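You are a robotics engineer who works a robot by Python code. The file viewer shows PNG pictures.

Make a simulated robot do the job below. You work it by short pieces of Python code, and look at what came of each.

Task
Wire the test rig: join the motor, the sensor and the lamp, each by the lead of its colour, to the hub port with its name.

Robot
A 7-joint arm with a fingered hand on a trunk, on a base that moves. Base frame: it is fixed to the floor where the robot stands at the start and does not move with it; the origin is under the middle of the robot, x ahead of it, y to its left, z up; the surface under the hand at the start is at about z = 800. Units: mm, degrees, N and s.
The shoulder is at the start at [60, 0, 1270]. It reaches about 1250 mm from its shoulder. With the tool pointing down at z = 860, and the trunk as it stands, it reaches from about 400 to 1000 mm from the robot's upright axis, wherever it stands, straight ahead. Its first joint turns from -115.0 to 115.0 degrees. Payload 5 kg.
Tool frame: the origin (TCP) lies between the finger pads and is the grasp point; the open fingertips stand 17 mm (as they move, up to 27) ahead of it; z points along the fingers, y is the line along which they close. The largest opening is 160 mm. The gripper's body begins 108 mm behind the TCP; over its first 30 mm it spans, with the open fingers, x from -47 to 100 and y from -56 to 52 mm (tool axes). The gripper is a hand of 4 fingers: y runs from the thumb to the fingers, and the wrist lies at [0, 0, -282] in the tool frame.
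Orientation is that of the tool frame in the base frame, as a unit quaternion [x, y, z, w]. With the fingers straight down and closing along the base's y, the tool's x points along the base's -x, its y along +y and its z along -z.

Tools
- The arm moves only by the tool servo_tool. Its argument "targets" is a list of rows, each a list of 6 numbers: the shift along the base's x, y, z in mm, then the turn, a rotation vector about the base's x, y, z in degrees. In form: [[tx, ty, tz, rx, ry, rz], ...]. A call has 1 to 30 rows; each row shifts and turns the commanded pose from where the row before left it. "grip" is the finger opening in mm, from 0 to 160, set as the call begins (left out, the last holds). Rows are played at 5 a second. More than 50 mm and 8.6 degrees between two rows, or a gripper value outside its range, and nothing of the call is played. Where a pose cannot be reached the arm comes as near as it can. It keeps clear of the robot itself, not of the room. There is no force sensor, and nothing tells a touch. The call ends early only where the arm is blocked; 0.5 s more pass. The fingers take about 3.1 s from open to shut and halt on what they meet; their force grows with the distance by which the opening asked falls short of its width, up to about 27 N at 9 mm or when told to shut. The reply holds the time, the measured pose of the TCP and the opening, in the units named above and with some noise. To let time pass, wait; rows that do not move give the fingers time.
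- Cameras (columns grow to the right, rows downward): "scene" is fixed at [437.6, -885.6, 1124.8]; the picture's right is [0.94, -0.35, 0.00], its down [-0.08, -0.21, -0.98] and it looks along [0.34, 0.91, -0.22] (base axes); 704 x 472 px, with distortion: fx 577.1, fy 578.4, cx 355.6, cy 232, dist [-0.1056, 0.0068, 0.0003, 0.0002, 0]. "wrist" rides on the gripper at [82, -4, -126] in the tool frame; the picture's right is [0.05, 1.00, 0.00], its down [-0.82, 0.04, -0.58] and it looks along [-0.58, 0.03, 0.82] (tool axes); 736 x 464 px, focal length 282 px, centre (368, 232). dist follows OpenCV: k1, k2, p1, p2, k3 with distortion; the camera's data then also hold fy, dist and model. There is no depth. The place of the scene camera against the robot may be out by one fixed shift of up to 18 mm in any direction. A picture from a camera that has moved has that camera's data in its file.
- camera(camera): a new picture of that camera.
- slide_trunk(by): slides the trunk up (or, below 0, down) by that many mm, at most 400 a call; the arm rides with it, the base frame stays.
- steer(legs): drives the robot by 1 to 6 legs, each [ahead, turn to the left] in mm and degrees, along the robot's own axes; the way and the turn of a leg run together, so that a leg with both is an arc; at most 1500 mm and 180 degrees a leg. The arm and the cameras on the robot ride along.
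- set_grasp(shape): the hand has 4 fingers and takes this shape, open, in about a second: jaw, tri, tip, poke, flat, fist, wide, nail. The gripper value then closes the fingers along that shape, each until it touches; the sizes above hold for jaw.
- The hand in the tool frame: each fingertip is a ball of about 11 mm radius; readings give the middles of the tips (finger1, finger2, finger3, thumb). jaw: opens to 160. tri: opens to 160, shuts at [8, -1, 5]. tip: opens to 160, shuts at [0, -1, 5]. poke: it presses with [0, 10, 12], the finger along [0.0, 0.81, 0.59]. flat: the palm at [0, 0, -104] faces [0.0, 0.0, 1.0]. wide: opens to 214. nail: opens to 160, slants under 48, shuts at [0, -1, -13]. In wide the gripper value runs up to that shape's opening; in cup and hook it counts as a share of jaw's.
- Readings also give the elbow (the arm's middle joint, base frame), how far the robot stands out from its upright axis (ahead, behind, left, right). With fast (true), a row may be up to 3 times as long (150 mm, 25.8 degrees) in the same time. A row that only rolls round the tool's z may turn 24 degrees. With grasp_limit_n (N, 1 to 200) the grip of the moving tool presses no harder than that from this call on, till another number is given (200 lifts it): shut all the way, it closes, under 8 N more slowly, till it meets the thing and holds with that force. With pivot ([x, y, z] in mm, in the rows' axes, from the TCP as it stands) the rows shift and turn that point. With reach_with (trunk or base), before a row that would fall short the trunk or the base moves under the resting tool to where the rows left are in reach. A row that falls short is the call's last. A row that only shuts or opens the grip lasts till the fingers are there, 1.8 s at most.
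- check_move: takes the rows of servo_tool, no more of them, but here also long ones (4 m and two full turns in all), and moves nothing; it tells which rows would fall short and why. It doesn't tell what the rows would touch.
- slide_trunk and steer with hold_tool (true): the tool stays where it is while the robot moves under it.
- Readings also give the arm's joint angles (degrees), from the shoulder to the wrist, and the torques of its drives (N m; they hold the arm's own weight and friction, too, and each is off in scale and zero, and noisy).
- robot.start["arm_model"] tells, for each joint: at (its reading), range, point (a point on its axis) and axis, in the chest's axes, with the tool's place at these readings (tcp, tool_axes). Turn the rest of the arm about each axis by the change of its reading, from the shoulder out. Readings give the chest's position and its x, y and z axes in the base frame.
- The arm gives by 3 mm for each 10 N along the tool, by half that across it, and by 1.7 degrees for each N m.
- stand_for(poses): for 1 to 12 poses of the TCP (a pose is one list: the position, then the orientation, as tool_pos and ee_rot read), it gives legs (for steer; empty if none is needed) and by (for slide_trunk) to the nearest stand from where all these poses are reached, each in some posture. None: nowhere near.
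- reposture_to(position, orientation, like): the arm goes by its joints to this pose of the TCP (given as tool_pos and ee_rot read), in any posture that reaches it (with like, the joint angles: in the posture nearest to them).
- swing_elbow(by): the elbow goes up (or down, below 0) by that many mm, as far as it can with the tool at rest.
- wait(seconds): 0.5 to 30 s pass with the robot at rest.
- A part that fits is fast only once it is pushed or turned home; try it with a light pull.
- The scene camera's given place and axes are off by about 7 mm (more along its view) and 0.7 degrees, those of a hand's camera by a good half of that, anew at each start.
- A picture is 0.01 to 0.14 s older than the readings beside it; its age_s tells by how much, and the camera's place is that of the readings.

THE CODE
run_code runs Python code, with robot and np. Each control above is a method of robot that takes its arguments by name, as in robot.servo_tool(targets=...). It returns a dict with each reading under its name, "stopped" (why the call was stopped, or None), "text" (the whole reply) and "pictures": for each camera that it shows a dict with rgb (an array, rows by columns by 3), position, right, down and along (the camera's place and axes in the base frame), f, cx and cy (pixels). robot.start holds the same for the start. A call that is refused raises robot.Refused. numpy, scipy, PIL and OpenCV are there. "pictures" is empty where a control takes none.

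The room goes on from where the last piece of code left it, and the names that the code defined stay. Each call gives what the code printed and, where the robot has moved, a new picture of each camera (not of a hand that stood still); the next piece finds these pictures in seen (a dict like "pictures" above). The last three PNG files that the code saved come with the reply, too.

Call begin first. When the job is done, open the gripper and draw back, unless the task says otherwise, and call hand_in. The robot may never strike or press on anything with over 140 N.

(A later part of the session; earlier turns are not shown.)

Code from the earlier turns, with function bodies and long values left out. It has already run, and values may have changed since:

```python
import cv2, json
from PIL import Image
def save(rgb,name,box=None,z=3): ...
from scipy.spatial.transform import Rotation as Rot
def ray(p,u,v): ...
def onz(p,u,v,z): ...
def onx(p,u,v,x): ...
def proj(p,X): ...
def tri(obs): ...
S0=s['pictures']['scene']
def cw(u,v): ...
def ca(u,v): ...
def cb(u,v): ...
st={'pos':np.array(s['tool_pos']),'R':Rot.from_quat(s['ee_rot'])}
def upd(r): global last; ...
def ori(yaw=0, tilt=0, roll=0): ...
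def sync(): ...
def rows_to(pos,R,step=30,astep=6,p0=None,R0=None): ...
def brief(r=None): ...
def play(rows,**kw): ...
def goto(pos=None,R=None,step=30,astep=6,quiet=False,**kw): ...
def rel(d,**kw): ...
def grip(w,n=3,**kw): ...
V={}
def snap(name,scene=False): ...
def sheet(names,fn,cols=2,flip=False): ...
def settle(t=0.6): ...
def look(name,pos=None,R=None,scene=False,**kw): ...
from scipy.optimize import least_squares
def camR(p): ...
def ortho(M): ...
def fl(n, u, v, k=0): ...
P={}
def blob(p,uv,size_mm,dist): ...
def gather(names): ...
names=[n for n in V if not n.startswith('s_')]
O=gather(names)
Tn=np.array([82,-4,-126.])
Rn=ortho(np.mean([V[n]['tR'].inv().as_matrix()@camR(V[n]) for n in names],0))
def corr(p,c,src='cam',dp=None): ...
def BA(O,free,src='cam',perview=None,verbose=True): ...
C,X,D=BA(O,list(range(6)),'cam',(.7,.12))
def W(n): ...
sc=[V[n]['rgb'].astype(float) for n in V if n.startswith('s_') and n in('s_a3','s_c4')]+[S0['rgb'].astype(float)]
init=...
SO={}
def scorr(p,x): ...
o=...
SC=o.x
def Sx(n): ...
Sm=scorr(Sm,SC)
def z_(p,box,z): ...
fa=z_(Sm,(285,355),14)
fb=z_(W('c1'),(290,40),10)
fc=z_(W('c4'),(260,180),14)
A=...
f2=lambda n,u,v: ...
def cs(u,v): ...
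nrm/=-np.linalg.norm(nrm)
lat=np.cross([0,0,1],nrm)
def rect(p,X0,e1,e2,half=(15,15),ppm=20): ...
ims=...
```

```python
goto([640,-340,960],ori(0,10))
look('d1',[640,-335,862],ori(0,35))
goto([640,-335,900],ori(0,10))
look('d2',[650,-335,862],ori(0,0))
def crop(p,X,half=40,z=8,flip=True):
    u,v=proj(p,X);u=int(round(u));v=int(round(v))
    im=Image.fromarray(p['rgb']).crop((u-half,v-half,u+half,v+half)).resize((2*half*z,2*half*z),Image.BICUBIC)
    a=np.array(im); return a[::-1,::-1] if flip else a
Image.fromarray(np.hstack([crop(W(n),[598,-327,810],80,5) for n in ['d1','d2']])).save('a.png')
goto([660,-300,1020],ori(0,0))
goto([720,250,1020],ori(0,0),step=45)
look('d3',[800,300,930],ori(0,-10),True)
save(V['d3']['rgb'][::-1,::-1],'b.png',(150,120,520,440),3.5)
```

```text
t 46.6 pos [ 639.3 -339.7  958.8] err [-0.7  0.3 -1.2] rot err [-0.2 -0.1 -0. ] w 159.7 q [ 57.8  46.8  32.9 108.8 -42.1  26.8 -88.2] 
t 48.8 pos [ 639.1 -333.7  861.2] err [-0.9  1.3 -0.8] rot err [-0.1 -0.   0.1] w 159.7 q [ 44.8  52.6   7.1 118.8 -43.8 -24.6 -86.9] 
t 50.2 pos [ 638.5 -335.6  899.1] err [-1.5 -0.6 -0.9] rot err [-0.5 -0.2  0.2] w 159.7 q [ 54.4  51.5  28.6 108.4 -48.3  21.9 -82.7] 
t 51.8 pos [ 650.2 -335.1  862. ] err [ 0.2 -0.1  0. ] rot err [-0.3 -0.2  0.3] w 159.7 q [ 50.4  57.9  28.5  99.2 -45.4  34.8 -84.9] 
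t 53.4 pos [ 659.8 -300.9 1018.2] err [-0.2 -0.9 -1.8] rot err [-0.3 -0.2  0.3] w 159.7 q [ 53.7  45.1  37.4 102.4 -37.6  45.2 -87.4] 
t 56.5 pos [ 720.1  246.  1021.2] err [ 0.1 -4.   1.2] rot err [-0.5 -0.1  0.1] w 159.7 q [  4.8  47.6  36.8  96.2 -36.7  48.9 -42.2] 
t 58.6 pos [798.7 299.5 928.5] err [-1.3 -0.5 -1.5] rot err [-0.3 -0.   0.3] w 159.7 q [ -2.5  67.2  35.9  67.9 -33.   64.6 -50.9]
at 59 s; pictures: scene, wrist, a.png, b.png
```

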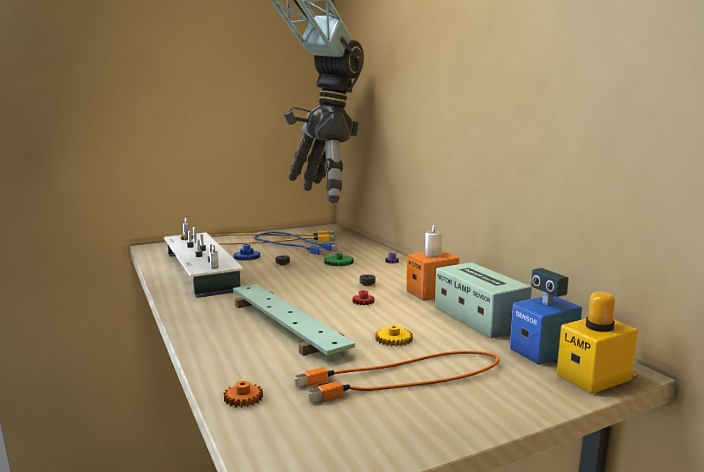

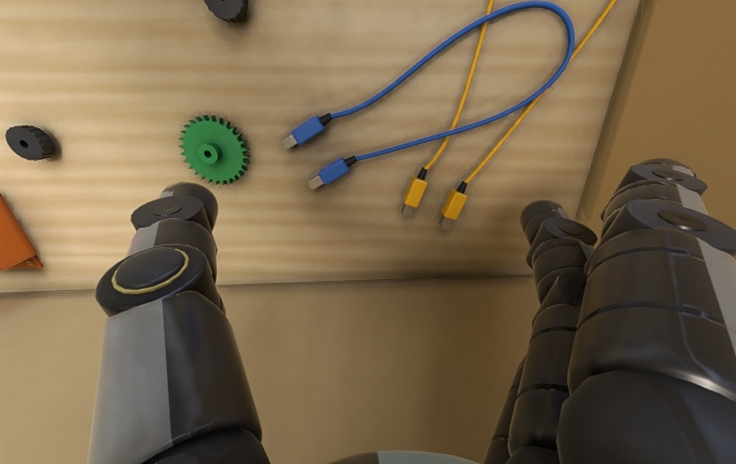

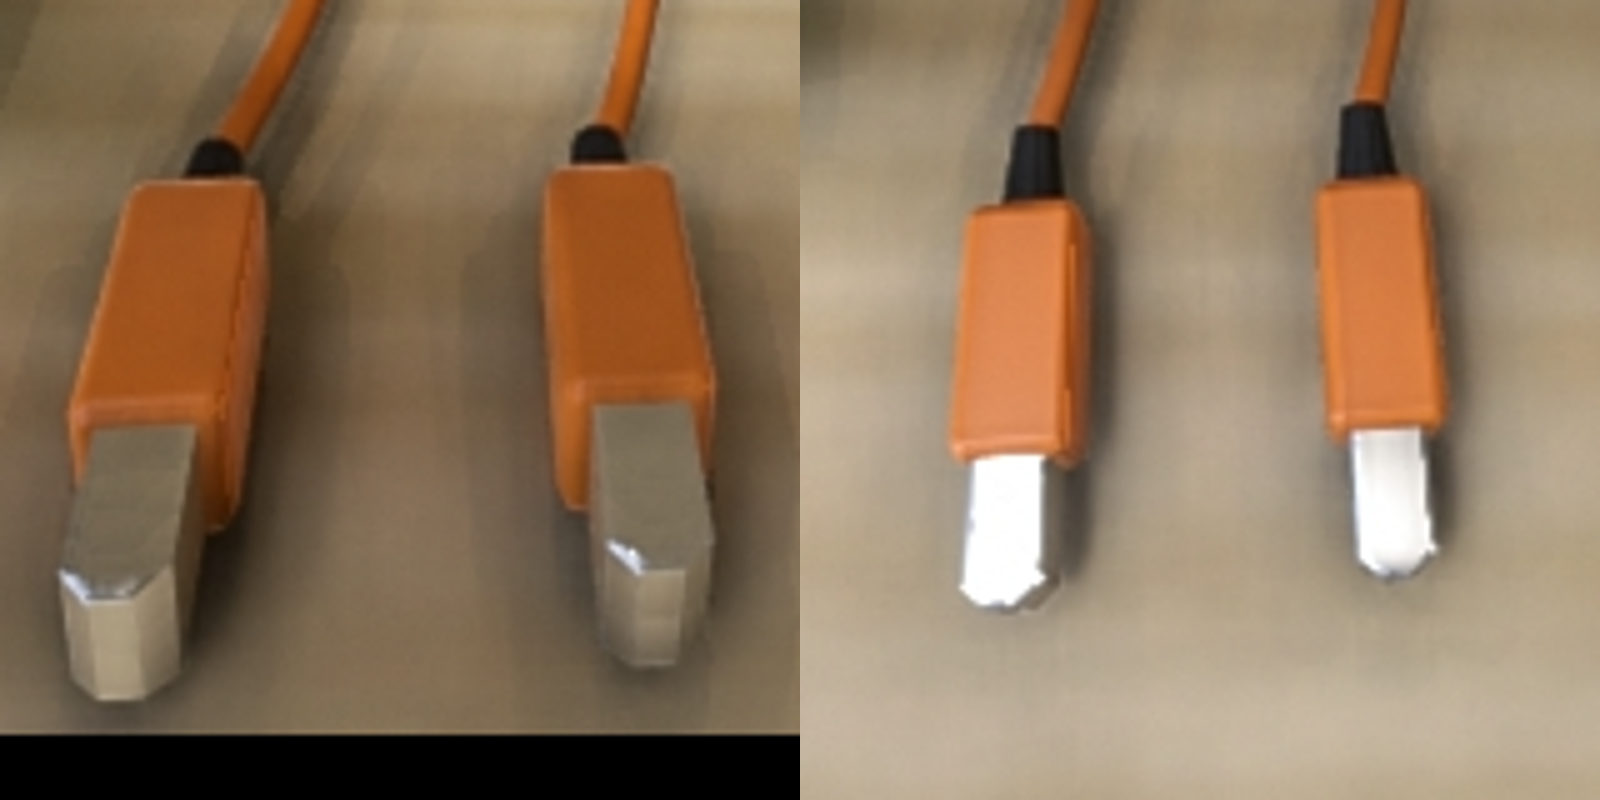

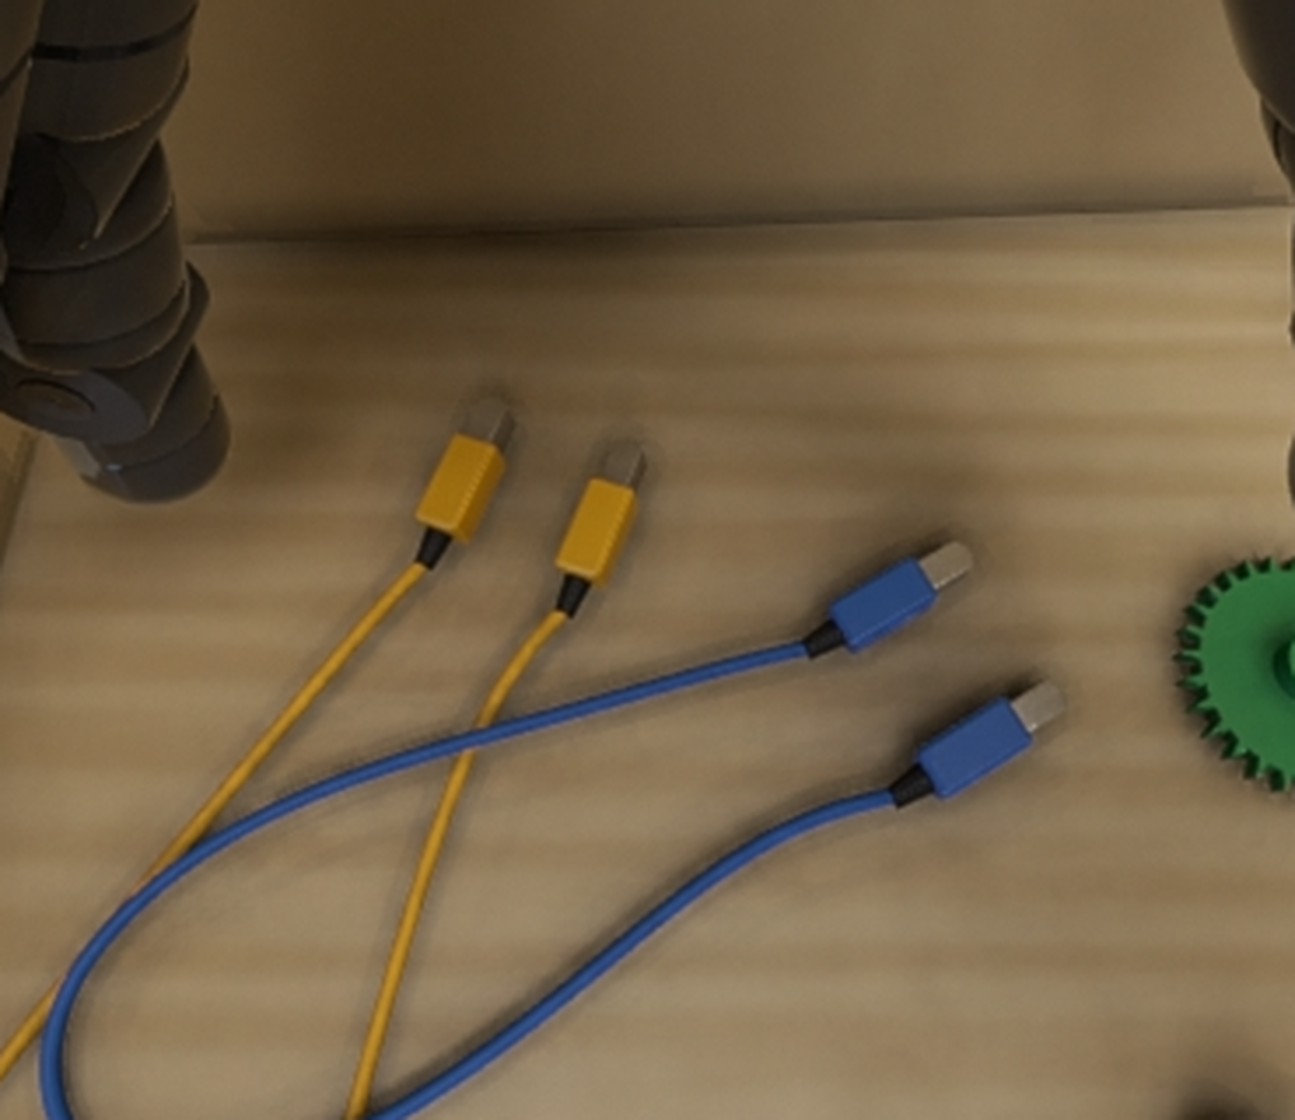

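```python
def uncrop(p,X,half,z,flip=True):
    u,v=proj(p,X);u=int(round(u));v=int(round(v))
    def f(a,b):
        a=a%(2*half*z)
        if flip: a=2*half*z-a;b=2*half*z-b
        return (p,u-half+a/z-.5,v-half+b/z-.5)
    return f
g1=uncrop(W('d1'),[598,-327,810],80,5);g2=uncrop(W('d2'),[598,-327,810],80,5)
a=tri([g1(92,428),g2(973,456)]);b=tri([g1(196,425),g2(1046,455)]);print(a,b,np.linalg.norm(a[0]-b[0]))
a=tri([g1(593,406),g2(1351,430)]);b=tri([g1(694,403),g2(1421,428)]);print(a,b,np.linalg.norm(a[0]-b[0]))
a=tri([g1(110,600),g2(1000,608)]);print(a)
t=a[0]
print('tip bottom',onx(*g1(120,701),t[0]),'tip top',onx(*g1(110,600),t[0]))
print('shroud side bottom',onx(*g1(182,668),t[0]+2.5),onx(*g1(170,568),t[0]+2.5))
print('body bottom',onx(*g1(228,530),590),onx(*g1(222,392),590))
def plugpts(bw=16,bh=12,bl=25,sw=12,sh=8,sl=15,ch=2.2,cl=2.5):
    E=[]
    def ring(x,w,h): return [np.array([x,a*w/2,b*h/2]) for a,b in[(1,1),(1,-1),(-1,-1),(-1,1)]]
    def link(r1,r2):
        for i in range(4): E.extend([(r1[i],r1[(i+1)%4]),(r2[i],r2[(i+1)%4]),(r1[i],r2[i])])
    link(ring(-bl/2,bw,bh),ring(bl/2,bw,bh));link(ring(bl/2,sw,sh),ring(bl/2+sl-cl,sw,sh));link(ring(bl/2+sl-cl,sw,sh),ring(bl/2+sl,sw-2*ch,sh-2*ch))
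    E.append((np.array([-bl/2,0,0]),np.array([-bl/2-10,0,0])))
    return np.array(E)
def over(p,X,plugs=(),half=40,z=8,flip=True,E=None,pts=()):
    u,v=proj(p,X);u=int(round(u));v=int(round(v))
    a=np.array(Image.fromarray(p['rgb']).crop((u-half,v-half,u+half,v+half)).resize((2*half*z,2*half*z),Image.BICUBIC))
    E=PE if E is None else E
    for c,R in plugs:
        q=((proj(p,c+R.apply(E.reshape(-1,3)))-[u-half,v-half]+.5)*z).reshape(-1,2,2)
        for e in q: cv2.line(a,tuple(int(x) for x in e[0]),tuple(int(x) for x in e[1]),(0,255,0),1,cv2.LINE_AA)
    for x in pts:
        q=(proj(p,x)-[u-half,v-half]+.5)*z; cv2.drawMarker(a,tuple(int(t) for t in q),(255,0,255),cv2.MARKER_CROSS,14,1)
    return np.ascontiguousarray(a[::-1,::-1]) if flip else a
PE=plugpts()
def ypr(y,p=0,r=0): return Rot.from_euler('ZYX',[y,p,r],degrees=True)
pl=[(np.array([602.4,-306.5,810.3]),ypr(187.3,0,90)),(np.array([607.2,-346.1,810.3]),ypr(187.3,0,90))]
Image.fromarray(np.hstack([over(W(n),[598,-327,810],pl,80,5) for n in ['d1','d2']])).save('a.png')
Image.fromarray(np.hstack([over(Sm,[598,-327,810],pl,32,12,False),over(W('c4'),[598,-327,810],pl,32,12)])).save('b.png')
```

```text
(array([ 590.7, -303.4,  813.2]), [0.4, 0.4]) (array([ 591.3, -311.5,  813.6]), [0.1, 0.1]) 8.124503482792196
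(array([ 595.5, -343.8,  813.3]), [0.0, 0.0]) (array([ 596.1, -351.8,  813.7]), [0.5, 0.5]) 7.9934714140668
(array([ 577.7, -309.1,  812.8]), [0.1, 0.1])
tip bottom [ 577.7 -308.9  801.7] tip top [ 577.7 -309.   812.7]
shroud side bottom [ 580.2 -312.9  801.9] [ 580.2 -312.7  812.9]
body bottom [ 590.  -313.9  803.5] [ 590.  -314.2  818.9]
at 59 s; pictures: a.png, b.png
```

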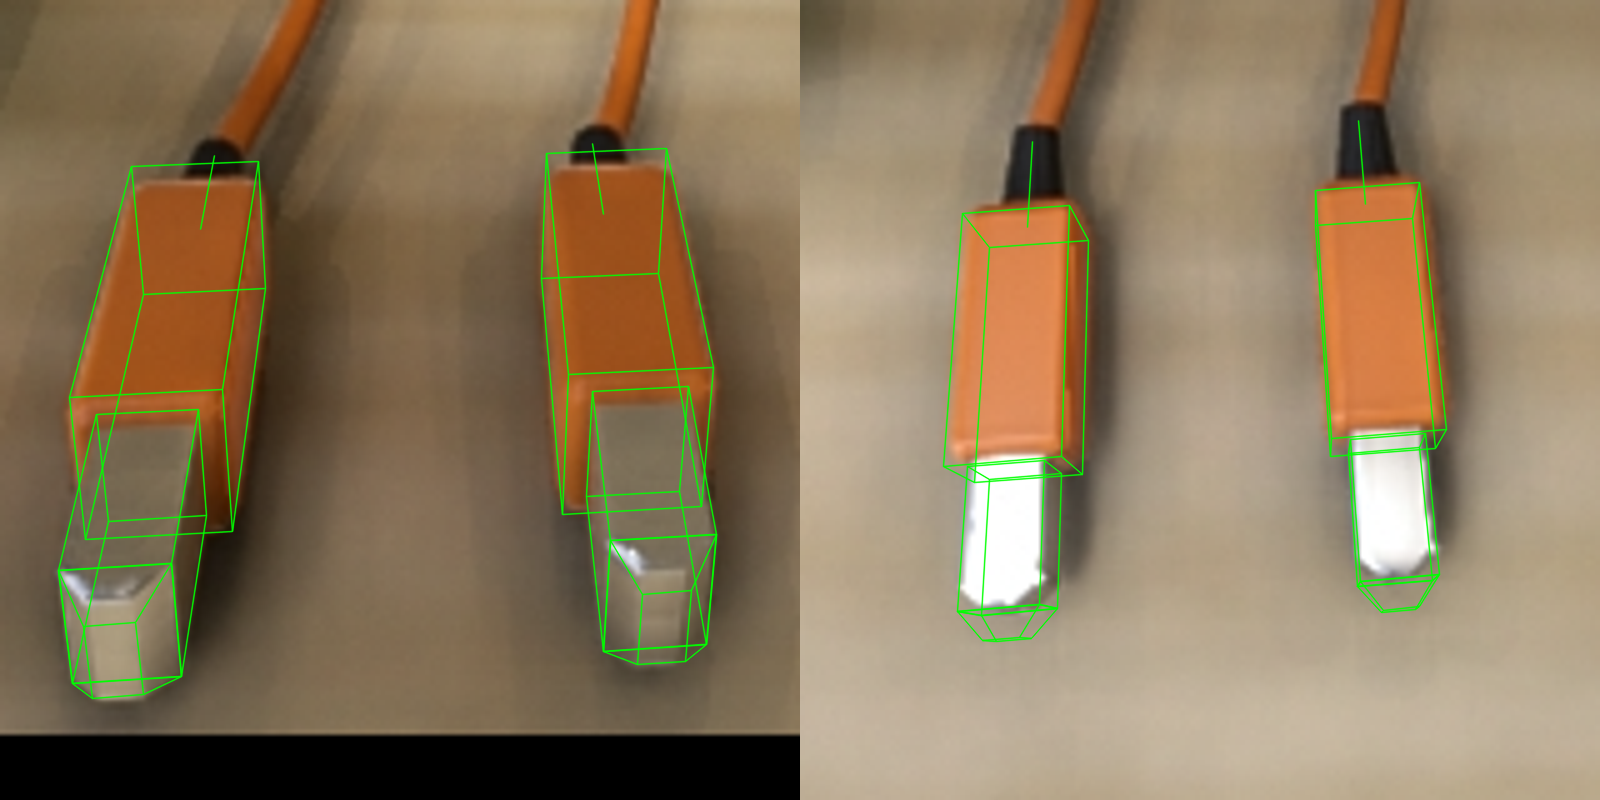

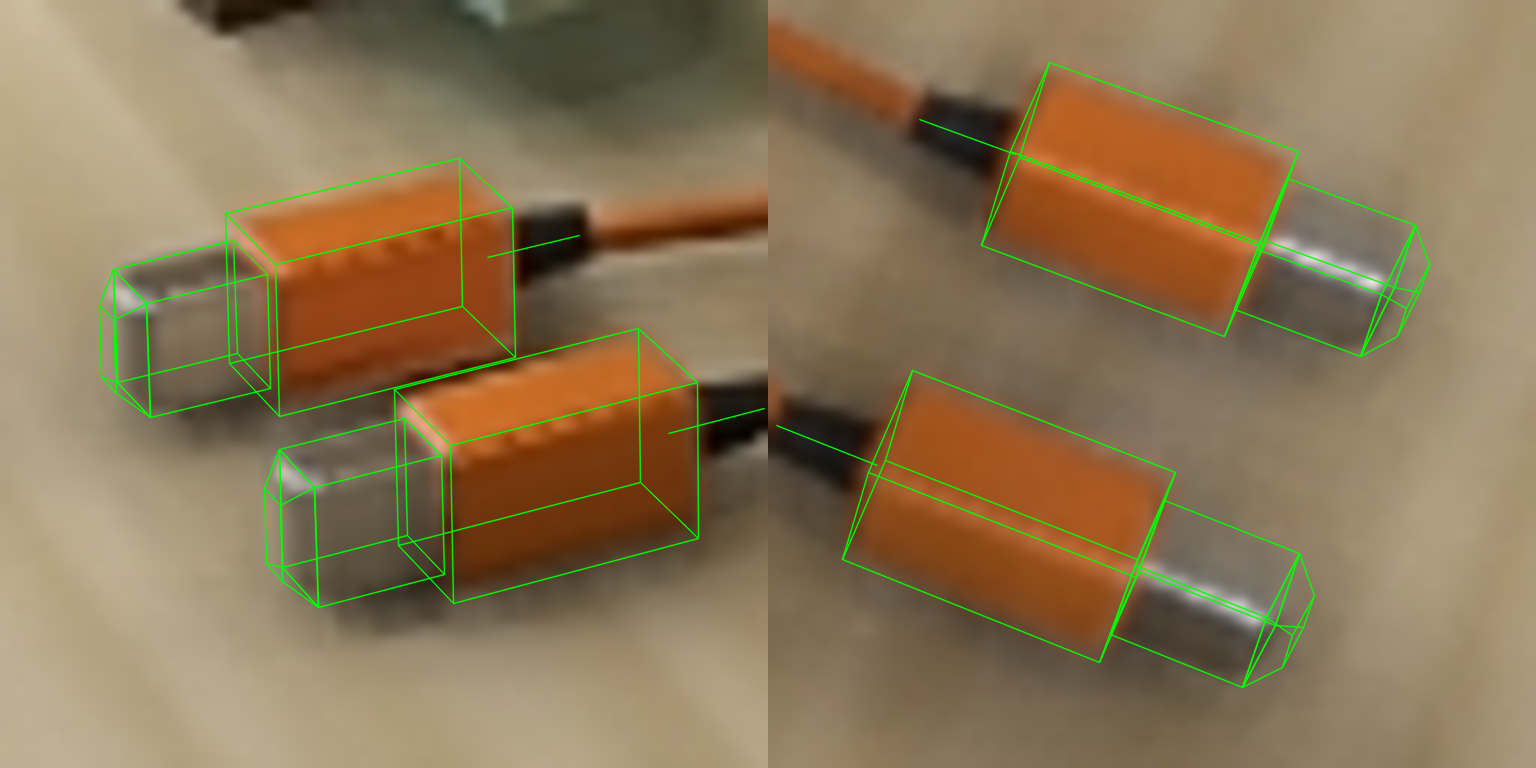

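```python
ZT=803.5
for n,uvs in [('a3',[(515,284),(615,5),(575,110),(230,291)]),('d3',[(640,0),(578,210),(520,276),(20,292)]),('w0',[(165,0),(262,272)]),('c4',[(196,0),(178,180),(240,298),(415,350)])]:
    for uv in uvs:
        x=onz(W(n),*uv,ZT);print(n,uv,x,round(x@nrm),round(x@lat))
def topview(names,xr=(430,960),yr=(-500,560),z=806,ppm=1.4):
    xs=np.arange(xr[1],xr[0],-1/ppm);ys=np.arange(yr[1],yr[0],-1/ppm)
    G=np.stack(np.broadcast_arrays(xs[:,None],ys[None,:],z),-1).reshape(-1,3).astype(float)
    best=np.full(len(G),1e9);out=np.zeros((len(G),3),np.uint8)
    for n in names:
        p=W(n);uv=proj(p,G);d=G-p['position'];dep=d@p['along']
        ok=(dep>20)&(uv[:,0]>1)&(uv[:,0]<734)&(uv[:,1]>1)&(uv[:,1]<462)
        ok&=~((uv[:,1]>175)&(uv[:,0]>85)&(uv[:,0]<225+(uv[:,1]-175)*.16))&~((uv[:,1]>195)&(uv[:,0]>515-(uv[:,1]-195)*.13))&~((uv[:,1]>150)&(uv[:,0]>595))
        cost=np.linalg.norm(d[:,:2],axis=1)/-d[:,2]
        u=uv.reshape(len(xs),len(ys),2).astype(np.float32)
        im=cv2.remap(p['rgb'],u[...,0],u[...,1],cv2.INTER_LINEAR).reshape(-1,3)
        m=ok&(cost<best);out[m]=im[m];best[m]=cost[m]
    out=out.reshape(len(xs),len(ys),3).copy()
    for x in range(int(np.ceil(xr[0]/50)*50),xr[1],50):
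        r=int((xr[1]-x)*ppm);out[r:r+1,::4]=255;cv2.putText(out,str(x),(2,r),0,.45,(255,255,255),1)
    for y in range(int(np.ceil(yr[0]/50)*50),yr[1],50):
        c=int((yr[1]-y)*ppm);out[::4,c:c+1]=255;cv2.putText(out,str(y),(c,12),0,.45,(255,255,255),1)
    return out
look('d4',[830,330,865],ori(-20,-10))
look('d5',[800,290,865],ori(-10,20))
save(V['d4']['rgb'][::-1,::-1],'b.png',(150,200,520,464),3.5)
save(V['d5']['rgb'][::-1,::-1],'c.png',(150,200,520,464),3.5)
Image.fromarray(topview(['w0','a1','a2','a3','b1','d3','c2'])).save('a.png')
```

```text
a3 (515, 284) [910.1 513.9 803.5] 954 428
a3 (615, 5) [508.  475.2 803.5] 550 426
a3 (575, 110) [608.9 482.  803.5] 651 424
a3 (230, 291) [954.4 -17.3 803.5] 949 -105
d3 (640, 0) [669.1 489.8 803.5] 711 426
d3 (578, 210) [833.1 506.  803.5] 876 427
d3 (520, 276) [912.8 471.1 803.5] 952 385
d3 (20, 292) [963.  -86.3 803.5] 951 -175
w0 (165, 0) [ 512.  -512.8  803.5] 462 -558
w0 (262, 272) [ 887.8 -477.7  803.5] 840 -558
c4 (196, 0) [ 455.2 -192.8  803.5] 435 -234
c4 (178, 180) [ 476.1 -357.4  803.5] 441 -400
c4 (240, 298) [ 592.2 -504.2  803.5] 543 -557
c4 (415, 350) [ 888.5 -469.4  803.5] 841 -549
t 60.5 pos [830.  330.2 864.6] err [-0.   0.2 -0.4] rot err [-0.3 -0.2  0.1] w 159.7 q [ -6.6  74.7  32.1  57.7 -28.4  62.2 -35.7] 
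t 63.0 pos [801.6 290.6 861.8] err [ 1.6  0.6 -3.2] rot err [-0.2  0.1  0.1] w 159.7 q [-19.7  57.8   8.1  92.  -54.4  22.   -7.4]
at 63 s; pictures: scene, wrist, b.png, c.png, a.png
```

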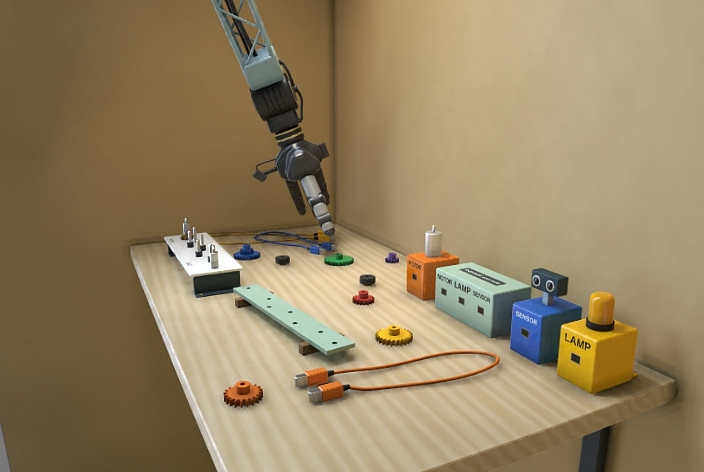

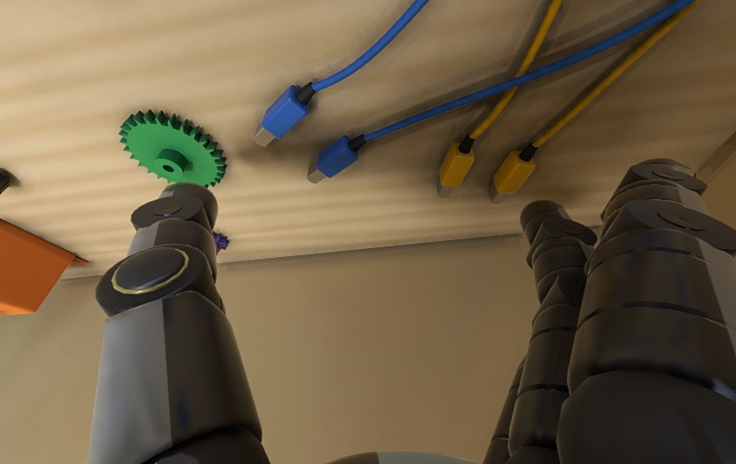

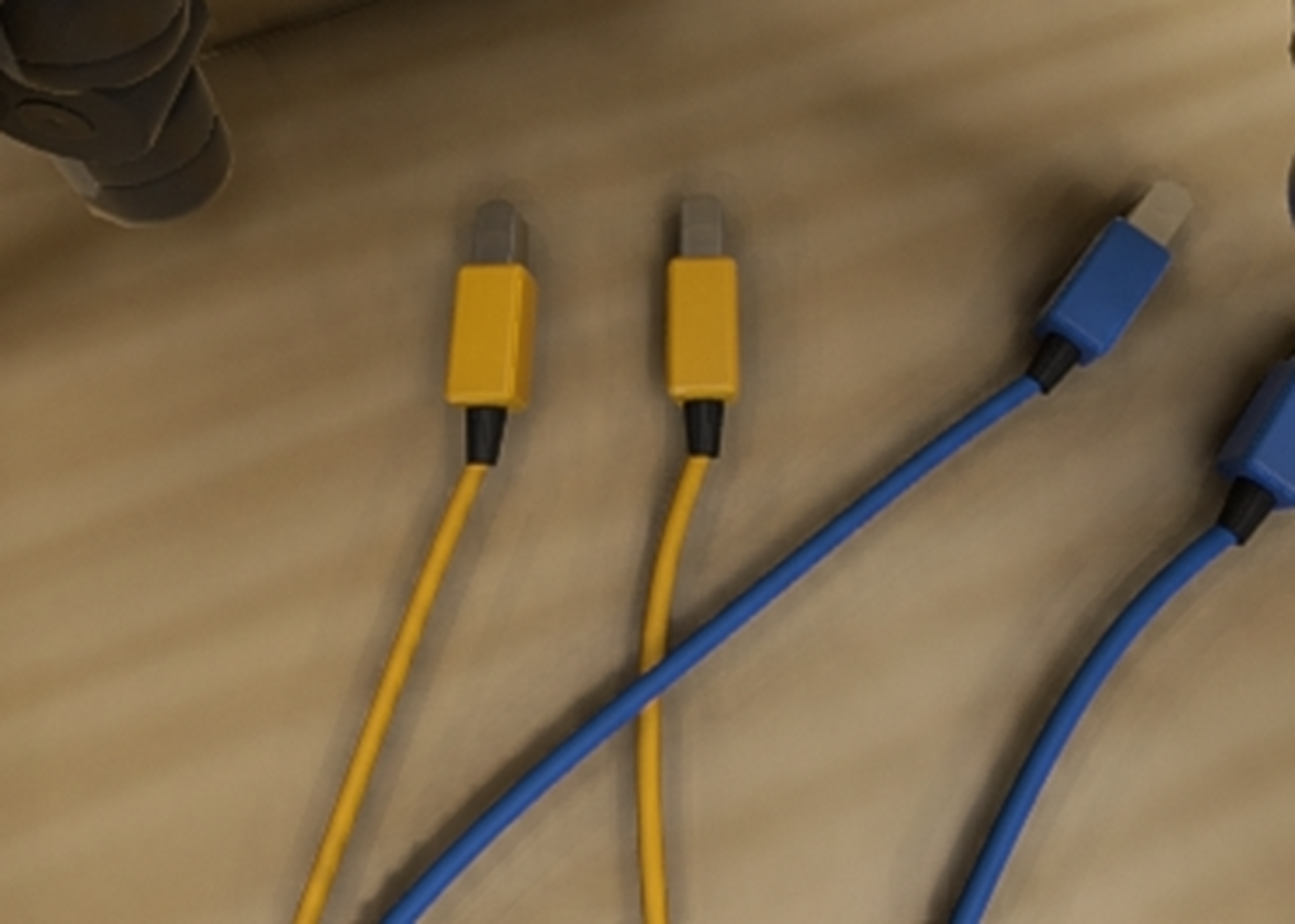

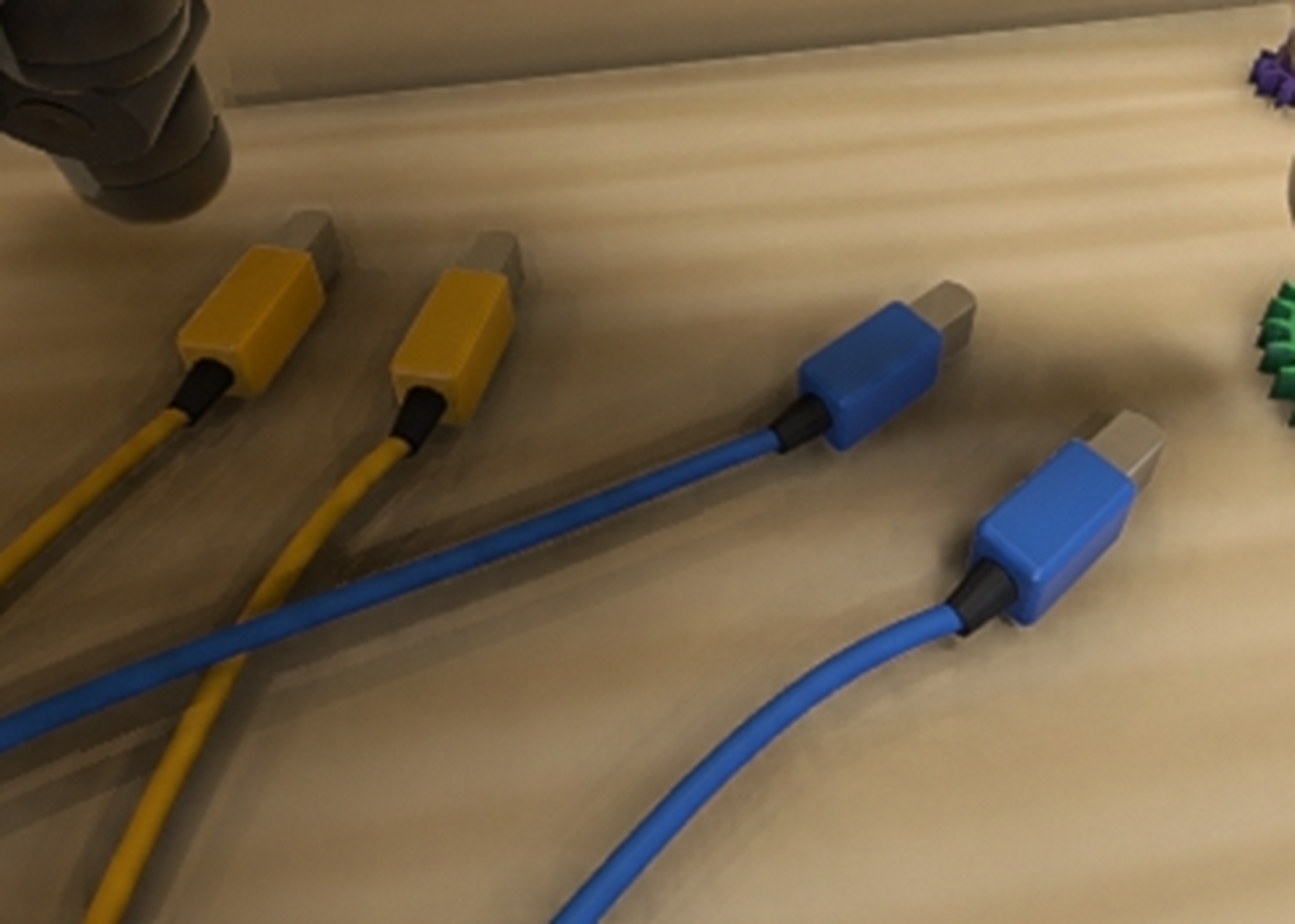

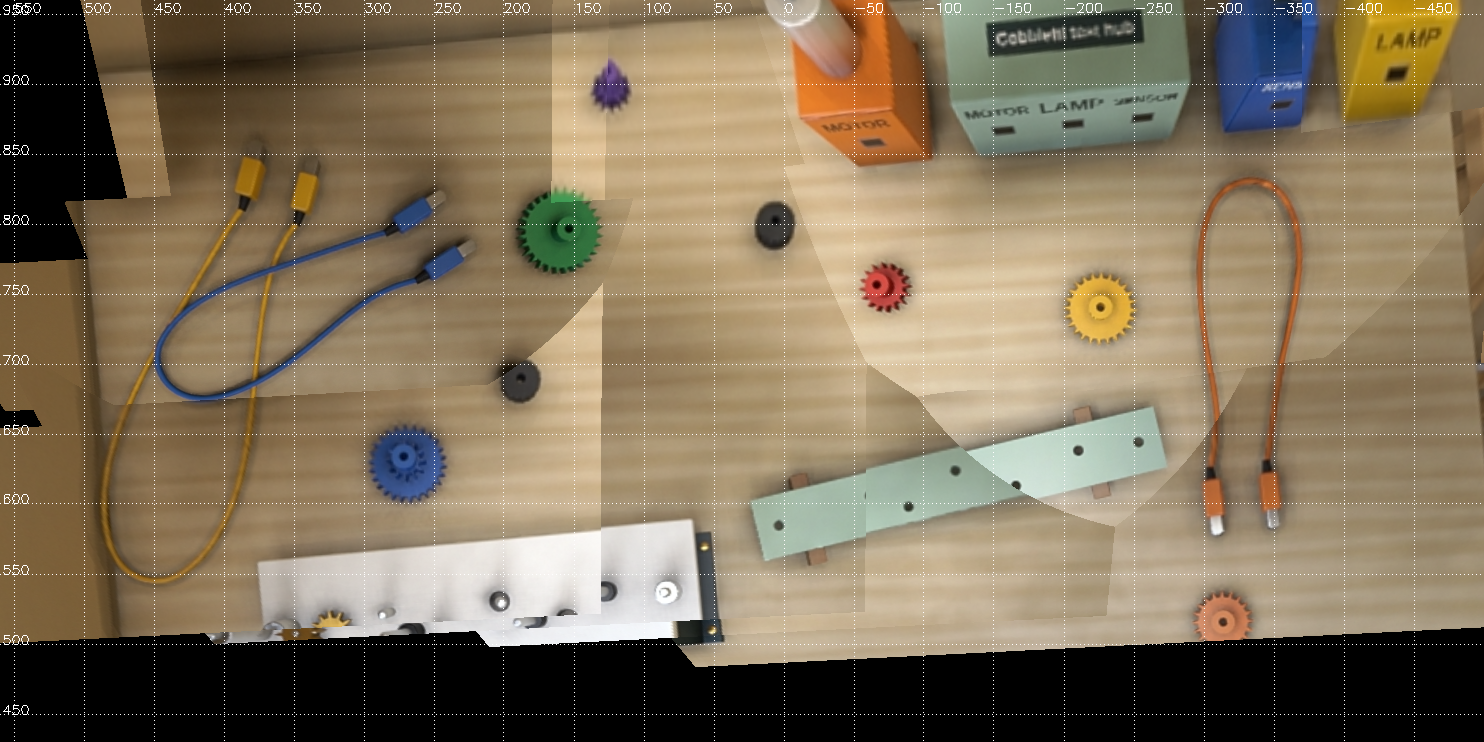

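```python
goto([780,280,1020],ori(0,0))
goto([660,-330,1020],ori(0,0),step=45,grip=24)
goto([690,-400,960],ori(-90,0),astep=8)
goto([690,-400,900],ori(-173,0),astep=8)
print(last['text'])
def tips():
    return st['pos']+st['R'].apply(np.array(last['fingertips']))
def camtool(p):
    Rt=camR(p)@Rn.T; return p['position']-Rt@Tn, Rot.from_matrix(ortho(Rt))
look('e1',[700,-412,840],None,True)
print(tips(),camtool(V['e1'])[0])
save(V['s_e1']['rgb'],'a.png',(330,180,630,440),4)
```

```text
t 64.6 pos [ 779.6  280.4 1016.6] err [-0.4  0.4 -3.4] rot err [-0.  -0.5  0.1] w 159.7 q [  0.1  52.8  34.4  84.2 -34.4  53.4 -45.8] 
t 67.9 pos [ 660.9 -329.5 1016.8] err [ 0.9  0.5 -3.2] rot err [ 0.  -0.2  0.2] w 21.5 q [ 54.5  45.9  35.8  99.8 -35.6  45.9 -91.5] 
t 70.8 pos [ 690.  -401.8  956.8] err [-0.  -1.8 -3.2] rot err [ 0.2  0.3 -0. ] w 22.5 q [ 41.   51.   12.8  88.3 -14.7  42.8 -21.8] 
t 73.5 pos [ 689.4 -400.9  897.7] err [-0.6 -0.9 -2.3] rot err [0.2 0.4 0.2] w 22.5 q [28.2 55.3 -6.4 87.6  8.7 37.9 44.1] 
clock: 73.5
tool_pos: [689.4, -400.9, 897.7]
ee_rot: [0.998, 0.063, -0.003, -0.002]
width: 22.5
shape: tip
fingertips: [[29.9, 123.4, -15.0], [0.4, 22.2, 6.2], [-29.4, 124.1, -14.8], [-0.2, -24.4, 4.0]]
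joint angles: [28.2, 55.3, -6.4, 87.6, 8.7, 37.9, 44.1]
joint torques: [-0.68, -44.8, -5.21, -12.27, -0.18, 0.36, -0.17]
elbow: [443.0, -209.9, 1517.1]
joints allow a turn about the tool's z of: [160.0, -260.0]
trunk travel left (down, up): [-625.0, 365.0]
robot x, y, heading: [-0.1, -1.2, -0.3]
stands out: [797.0, 310.0, 350.0, 544.0]
chest position: [1.0, 0.4, 1268.5]
chest axes: [[1.0, 0.0, -0.0002], [0.0, 1.0, -0.0002], [0.0002, 0.0002, 1.0]]
t 75.3 pos [ 698.5 -413.   838.4] err [-1.5 -1.  -1.6] rot err [ 0.2  0.2 -0. ] w 22.5 q [29.  61.7 -6.1 82.9  9.3 36.2 43.6] 
[[ 743.3 -531.9  852.8]
 [ 701.6 -435.   832.1]
 [ 684.5 -539.8  852.8]
 [ 695.3 -388.8  834.5]] [ 699.1 -412.9  840.3]
at 75 s; pictures: scene, wrist, a.png
```

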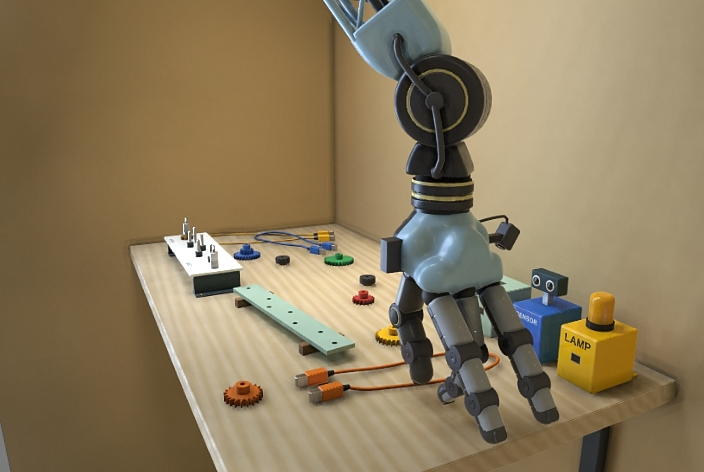

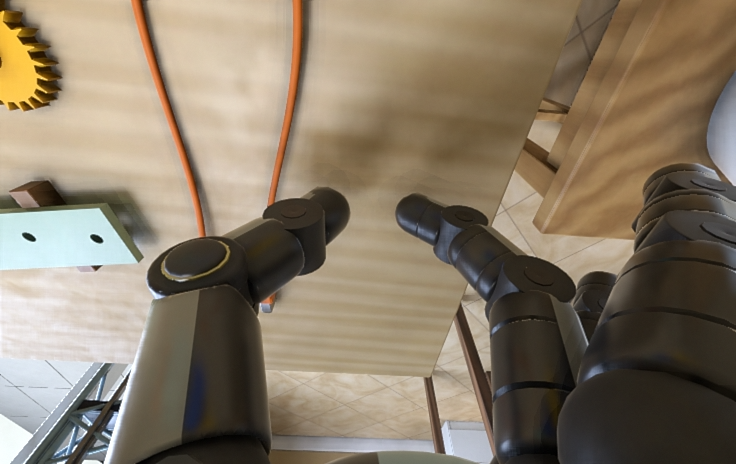

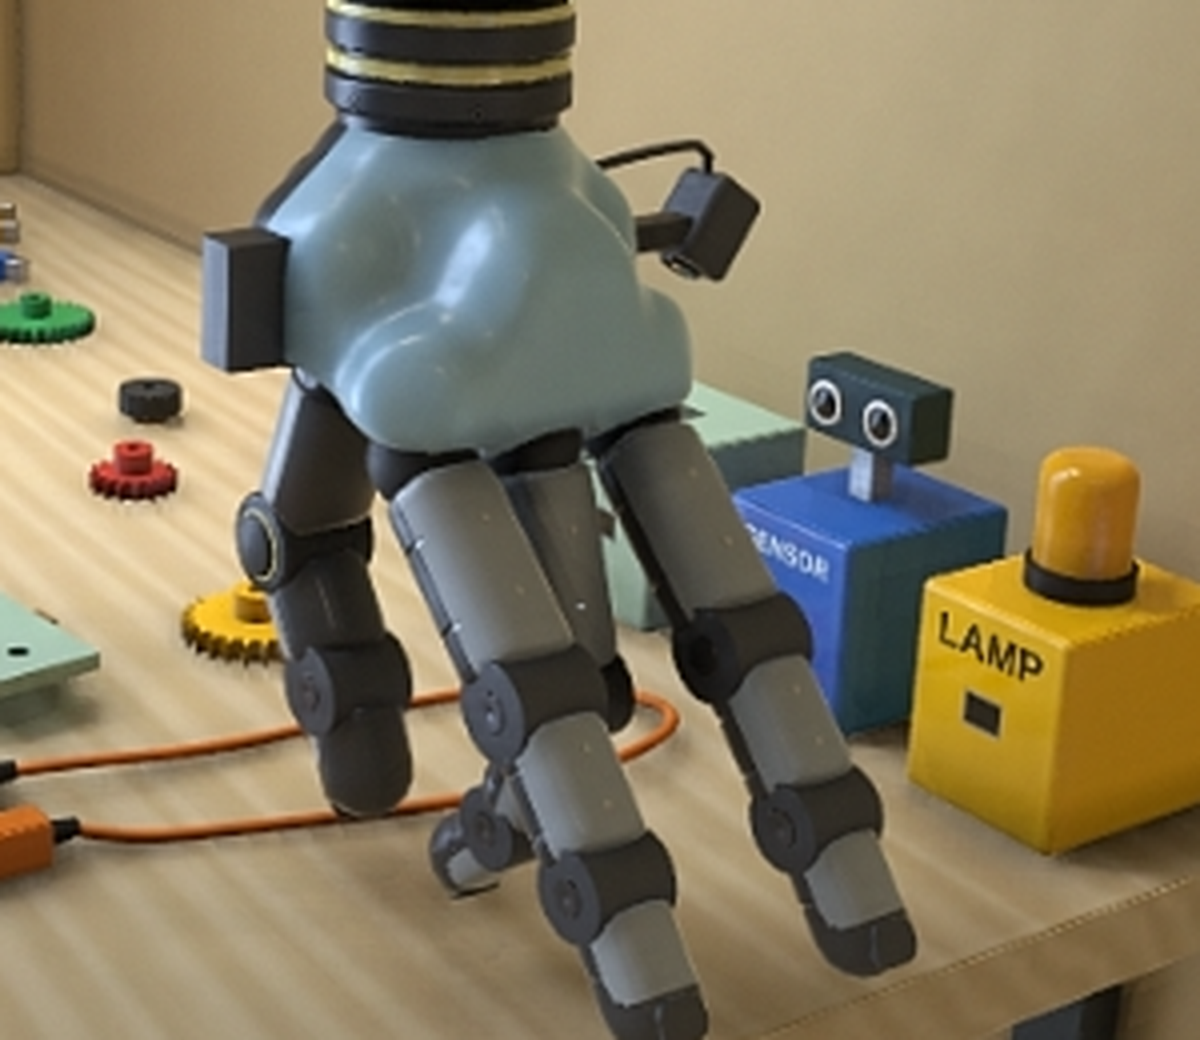

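```python
goto([700,-412,828],quiet=True)
for z in [826,824.5,823,821.5,820,818.5,817]:
    goto([700,-412,z],quiet=True);settle(.5);p=snap('tmp')
    print(z,st['pos'],camtool(p)[0],np.array(last['fingertips'])[[1,3]].tolist(),last['joint torques'],last['chest position'])
snap('e2',True)
save(V['s_e2']['rgb'],'a.png',(380,340,520,450),8)
goto([700,-412,840])
```

```text
826 [ 699.6 -412.2  824.1] [ 698.7 -410.9  824.8] [[0.4, 22.2, 6.2], [-0.2, -24.4, 4.0]] [-1.74, -49.17, -4.57, -10.6, -0.12, 0.33, -0.07] [0.9, 0.1, 1268.5]
824.5 [ 699.6 -414.   822.8] [ 699.1 -412.4  823.4] [[0.4, 22.2, 6.2], [-0.2, -24.4, 4.0]] [-1.6, -48.11, -5.52, -11.29, -0.27, 0.23, -0.02] [1.0, 0.1, 1268.5]
823 [ 700.1 -413.8  819.7] [ 698.3 -412.9  821.2] [[0.4, 22.2, 6.2], [-0.2, -24.4, 4.0]] [-2.71, -48.36, -4.16, -10.41, -0.27, 0.19, -0.06] [0.9, 0.1, 1268.5]
821.5 [ 700.1 -413.5  820. ] [ 700.2 -413.5  819.7] [[0.4, 22.2, 6.2], [-0.2, -24.4, 4.0]] [-1.26, -48.02, -5.31, -9.86, 0.08, 0.16, -0.03] [0.9, 0.1, 1268.5]
820 [ 700.5 -413.   819.6] [ 700.7 -413.   819.2] [[0.4, 22.2, 6.2], [-0.2, -24.4, 4.0]] [-1.87, -45.4, -3.78, -11.1, 0.12, 0.19, -0.03] [0.8, 0.1, 1268.6]
818.5 [ 700.3 -413.2  818.1] [ 701.1 -411.9  819.7] [[0.4, 22.2, 6.2], [-0.2, -24.4, 4.0]] [-1.83, -45.01, -4.35, -10.53, 0.04, 0.27, -0.1] [0.6, 0.2, 1268.6]
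817 [ 700.2 -413.1  818.3] [ 701.  -411.9  819.8] [[0.6, 22.6, 6.0], [-0.2, -24.4, 4.0]] [-4.68, -41.52, -6.12, -7.02, -0.22, 0.41, -0.11] [0.6, 0.3, 1268.5]
t 84.0 pos [ 699.5 -412.5  837.5] err [-0.5 -0.5 -2.5] rot err [ 0.3  0.4 -0. ] w 23.3 q [28.9 61.7 -6.2 83.   9.5 36.1 43.5]
at 84 s; pictures: scene, wrist, a.png
```

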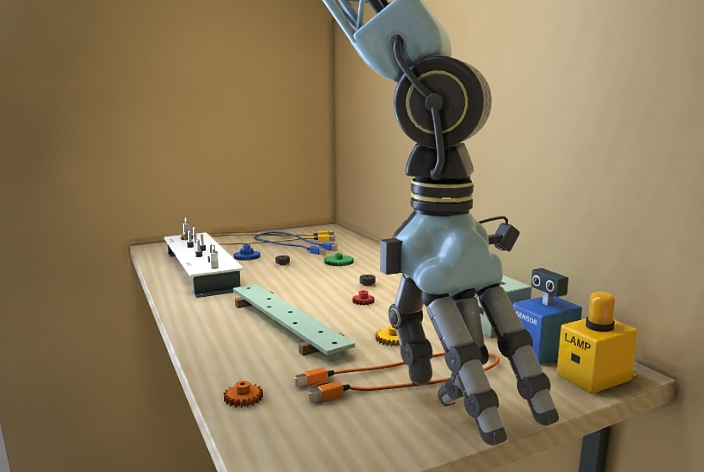

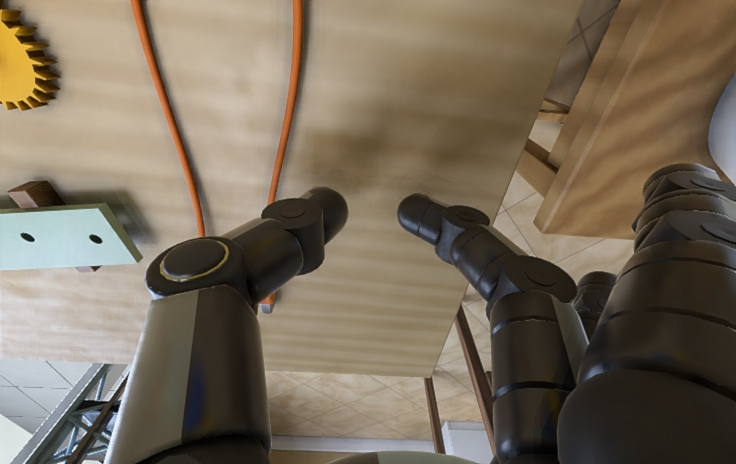

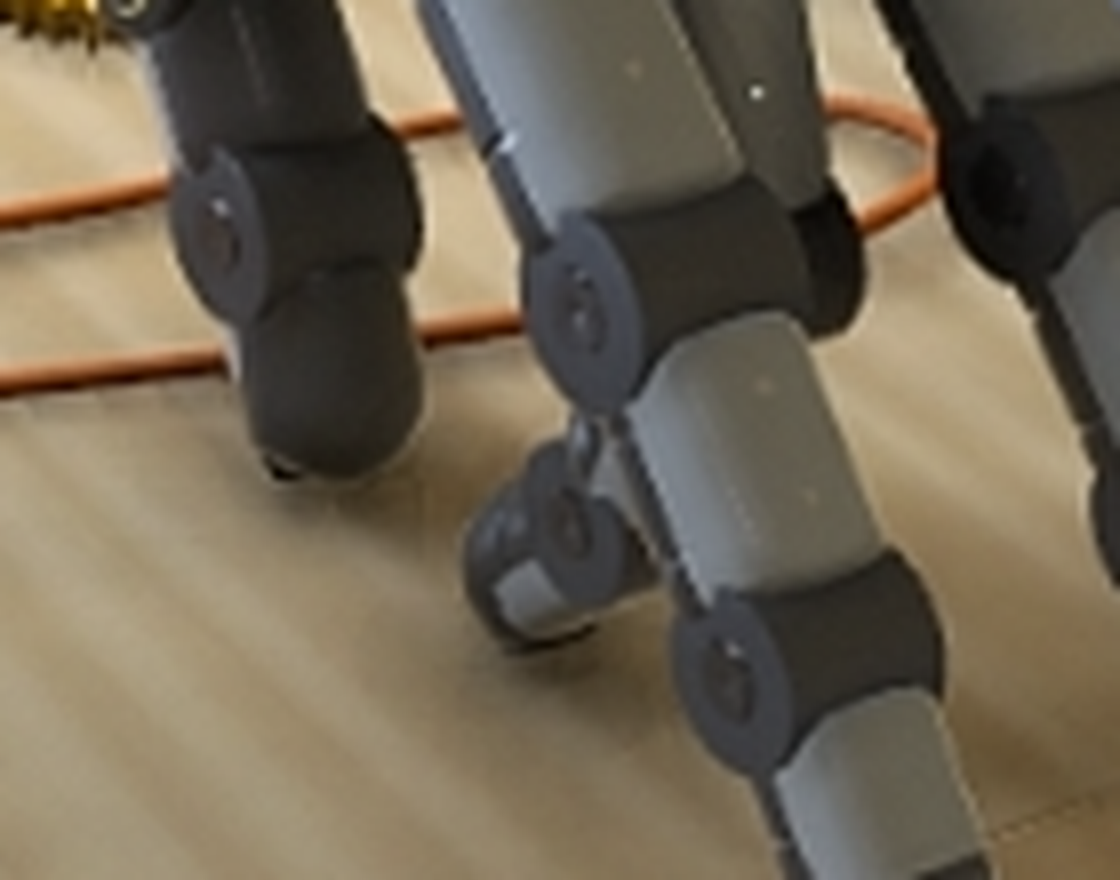

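```python
def refine(n,keys=None,verbose=True,sig=(.8,.13)):
    p=corr(V[n],C);obs=[]
    for k,X in P.items():
        if keys and k not in keys: continue
        dep=(X-p['position'])@p['along']
        if dep<30: continue
        uv=proj(p,X);b=blob(V[n],uv,6.5 if k[1:].isdigit() else 11,dep)
        if b is not None and np.linalg.norm(b-uv)<2+450/dep: obs.append((k,b))
    if not obs:
        D[n]=np.zeros(6); 
        if verbose: print(n,'no landmarks')
        return
    Xs=np.array([P[k] for k,_ in obs]);B=np.array([b for _,b in obs])
    f=lambda d:np.r_[(proj(corr(V[n],C,'cam',d),Xs)-B).ravel()/.2,d[:3]/sig[0],d[3:]/sig[1]]
    o=least_squares(f,np.zeros(6),loss='soft_l1',f_scale=2);D[n]=o.x
    if verbose: print(n,[k for k,_ in obs],np.round(o.x,2).tolist(),'res',np.round(np.abs(o.fun[:-6]).max()*.2,2))
for n in ['d1','d2','e1','e2']: refine(n)
def colscore(rgb,col):
    hsv=cv2.cvtColor(rgb,cv2.COLOR_RGB2HSV).astype(float);f=rgb.astype(float);R,G,B=f[...,0],f[...,1],f[...,2]
    if col=='o': return np.clip(((R-G)/(R+12)-.2)/.22,0,1)
    if col=='b': return np.clip(((B-R)/(B+R+20)+.12)/.4,0,1)
    if col=='y': return np.clip(((G-B)/(G+12)-.38)/.33,0,1)
def bodypts(bl,bw,bh,r=1.2):
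    dirs=np.array([[a,b,c] for a in(-1,0,1) for b in(-1,0,1) for c in(-1,0,1) if (a,b,c)!=(0,0,0)],float);dirs/=np.linalg.norm(dirs,axis=1)[:,None]
    cs_=np.array([[a*(bl/2-r),b*(bw/2-r),c*(bh/2-r)] for a in(-1,1) for b in(-1,1) for c in(-1,1)])
    return (cs_[:,None]+r*dirs[None]).reshape(-1,3)
def sil(p,pts,U,Vv,soft=.45):
    q=proj(p,pts);h=cv2.convexHull(q.astype(np.float32),returnPoints=False)[:,0];q=q[h]
    e=np.roll(q,-1,0)-q;L=np.linalg.norm(e,axis=1);ok=L>1e-4;q=q[ok];e=e[ok]/L[ok,None]
    nn=np.stack([e[:,1],-e[:,0]],1)
    if ((q.mean(0)-q)*nn).sum()>0: nn=-nn
    d=((U[...,None]-q[:,0])*nn[:,0]+(Vv[...,None]-q[:,1])*nn[:,1]).max(-1)
    return 1/(1+np.exp(np.clip(d/soft,-30,30)))
def nosepts(bl=25,sw=11.5,sh=8,sl=14):
    return np.array([[x,a*w/2,b*h/2] for x,w,h in[(bl/2,sw,sh),(bl/2+sl-2.2,sw,sh),(bl/2+sl,sw-1.2,sh-4.4)] for a in(-1,1) for b in(-1,1)])
def bootpts(bl=25):
    th=np.arange(8)*np.pi/4
    return np.array([[x,r*np.cos(t),r*np.sin(t)] for x,r in[(-bl/2,4.2),(-bl/2-11,3.2),(-bl/2-25,5)] for t in th])
def prep(p,c,R,col):
    q=proj(p,c+R.apply(bodypts(25,14,12)));lo=np.maximum(q.min(0)-7,0).astype(int);hi=np.minimum(q.max(0)+8,np.array(p['rgb'].shape[1::-1])).astype(int)
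    U,Vv=np.meshgrid(np.arange(lo[0],hi[0]),np.arange(lo[1],hi[1]))
    m=colscore(p['rgb'][lo[1]:hi[1],lo[0]:hi[0]],col)
    wt=(sil(p,c+R.apply(nosepts()),U,Vv,1)<.15)&(sil(p,c+R.apply(bootpts()),U,Vv,1)<.15)&(sil(p,c+R.apply(bodypts(25,14,12)),U,Vv,1.5)>.08)
    return U,Vv,m,wt
views=[W(n) for n in ['d1','d2','c1','c2','c4','w0','a1']]+[Sm]
data=[[prep(p,c,R,'o') for c,R in pl] for p in views]
def res(x):
    r=[]
    for j,p in enumerate(views):
        for i in range(2):
            U,Vv,m,wt=data[j][i]
            c=np.r_[x[4+3*i:6+3*i],x[3]];R=ypr(x[6+3*i],0,90)
            r.append(((sil(p,c+R.apply(bodypts(*x[:3])),U-x[10+2*j],Vv-x[11+2*j])-m)*wt).ravel())
    return np.r_[np.concatenate(r),x[10:]*3]
o=least_squares(res,np.r_[25,14,12,810.3,602.4,-306.5,187.3,607.2,-346.1,187.3,np.zeros(2*len(views))],loss='soft_l1',f_scale=.3,x_scale=1,diff_step=None)
print(np.round(o.x,2).tolist())
Image.fromarray((np.hstack([cv2.resize(data[j][0][2]*.7*data[j][0][3]+.3*data[j][0][3],(300,400)) for j in [0,1,4,7]])*255).astype(np.uint8)).save('a.png')
```

```text
d1 ['h0', 'h1', 'hM', 'hL', 'hS', 'S', 'L'] [0.99, 0.02, -0.14, -0.0, -0.05, 0.03] res 0.11
d2 ['h0', 'h1', 'h2', 'hL', 'hS', 'S', 'L'] [-0.86, 0.52, -0.12, -0.1, -0.01, -0.1] res 0.22
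e1 ['h0', 'h1'] [0.62, -0.06, -0.39, -0.02, -0.06, -0.05] res 0.04
e2 ['h0'] [-0.5, -0.44, 0.0, -0.02, 0.03, 0.06] res 0.02
[24.64, 13.86, 12.8, 810.18, 602.69, -306.85, 186.57, 607.6, -346.26, 187.05, -0.08, -0.03, 0.04, 0.08, -0.14, 0.16, 0.08, -0.1, 0.02, -0.06, -0.03, 0.03, 0.0, 0.02, -0.0, -0.11]
at 84 s; pictures: a.png
```

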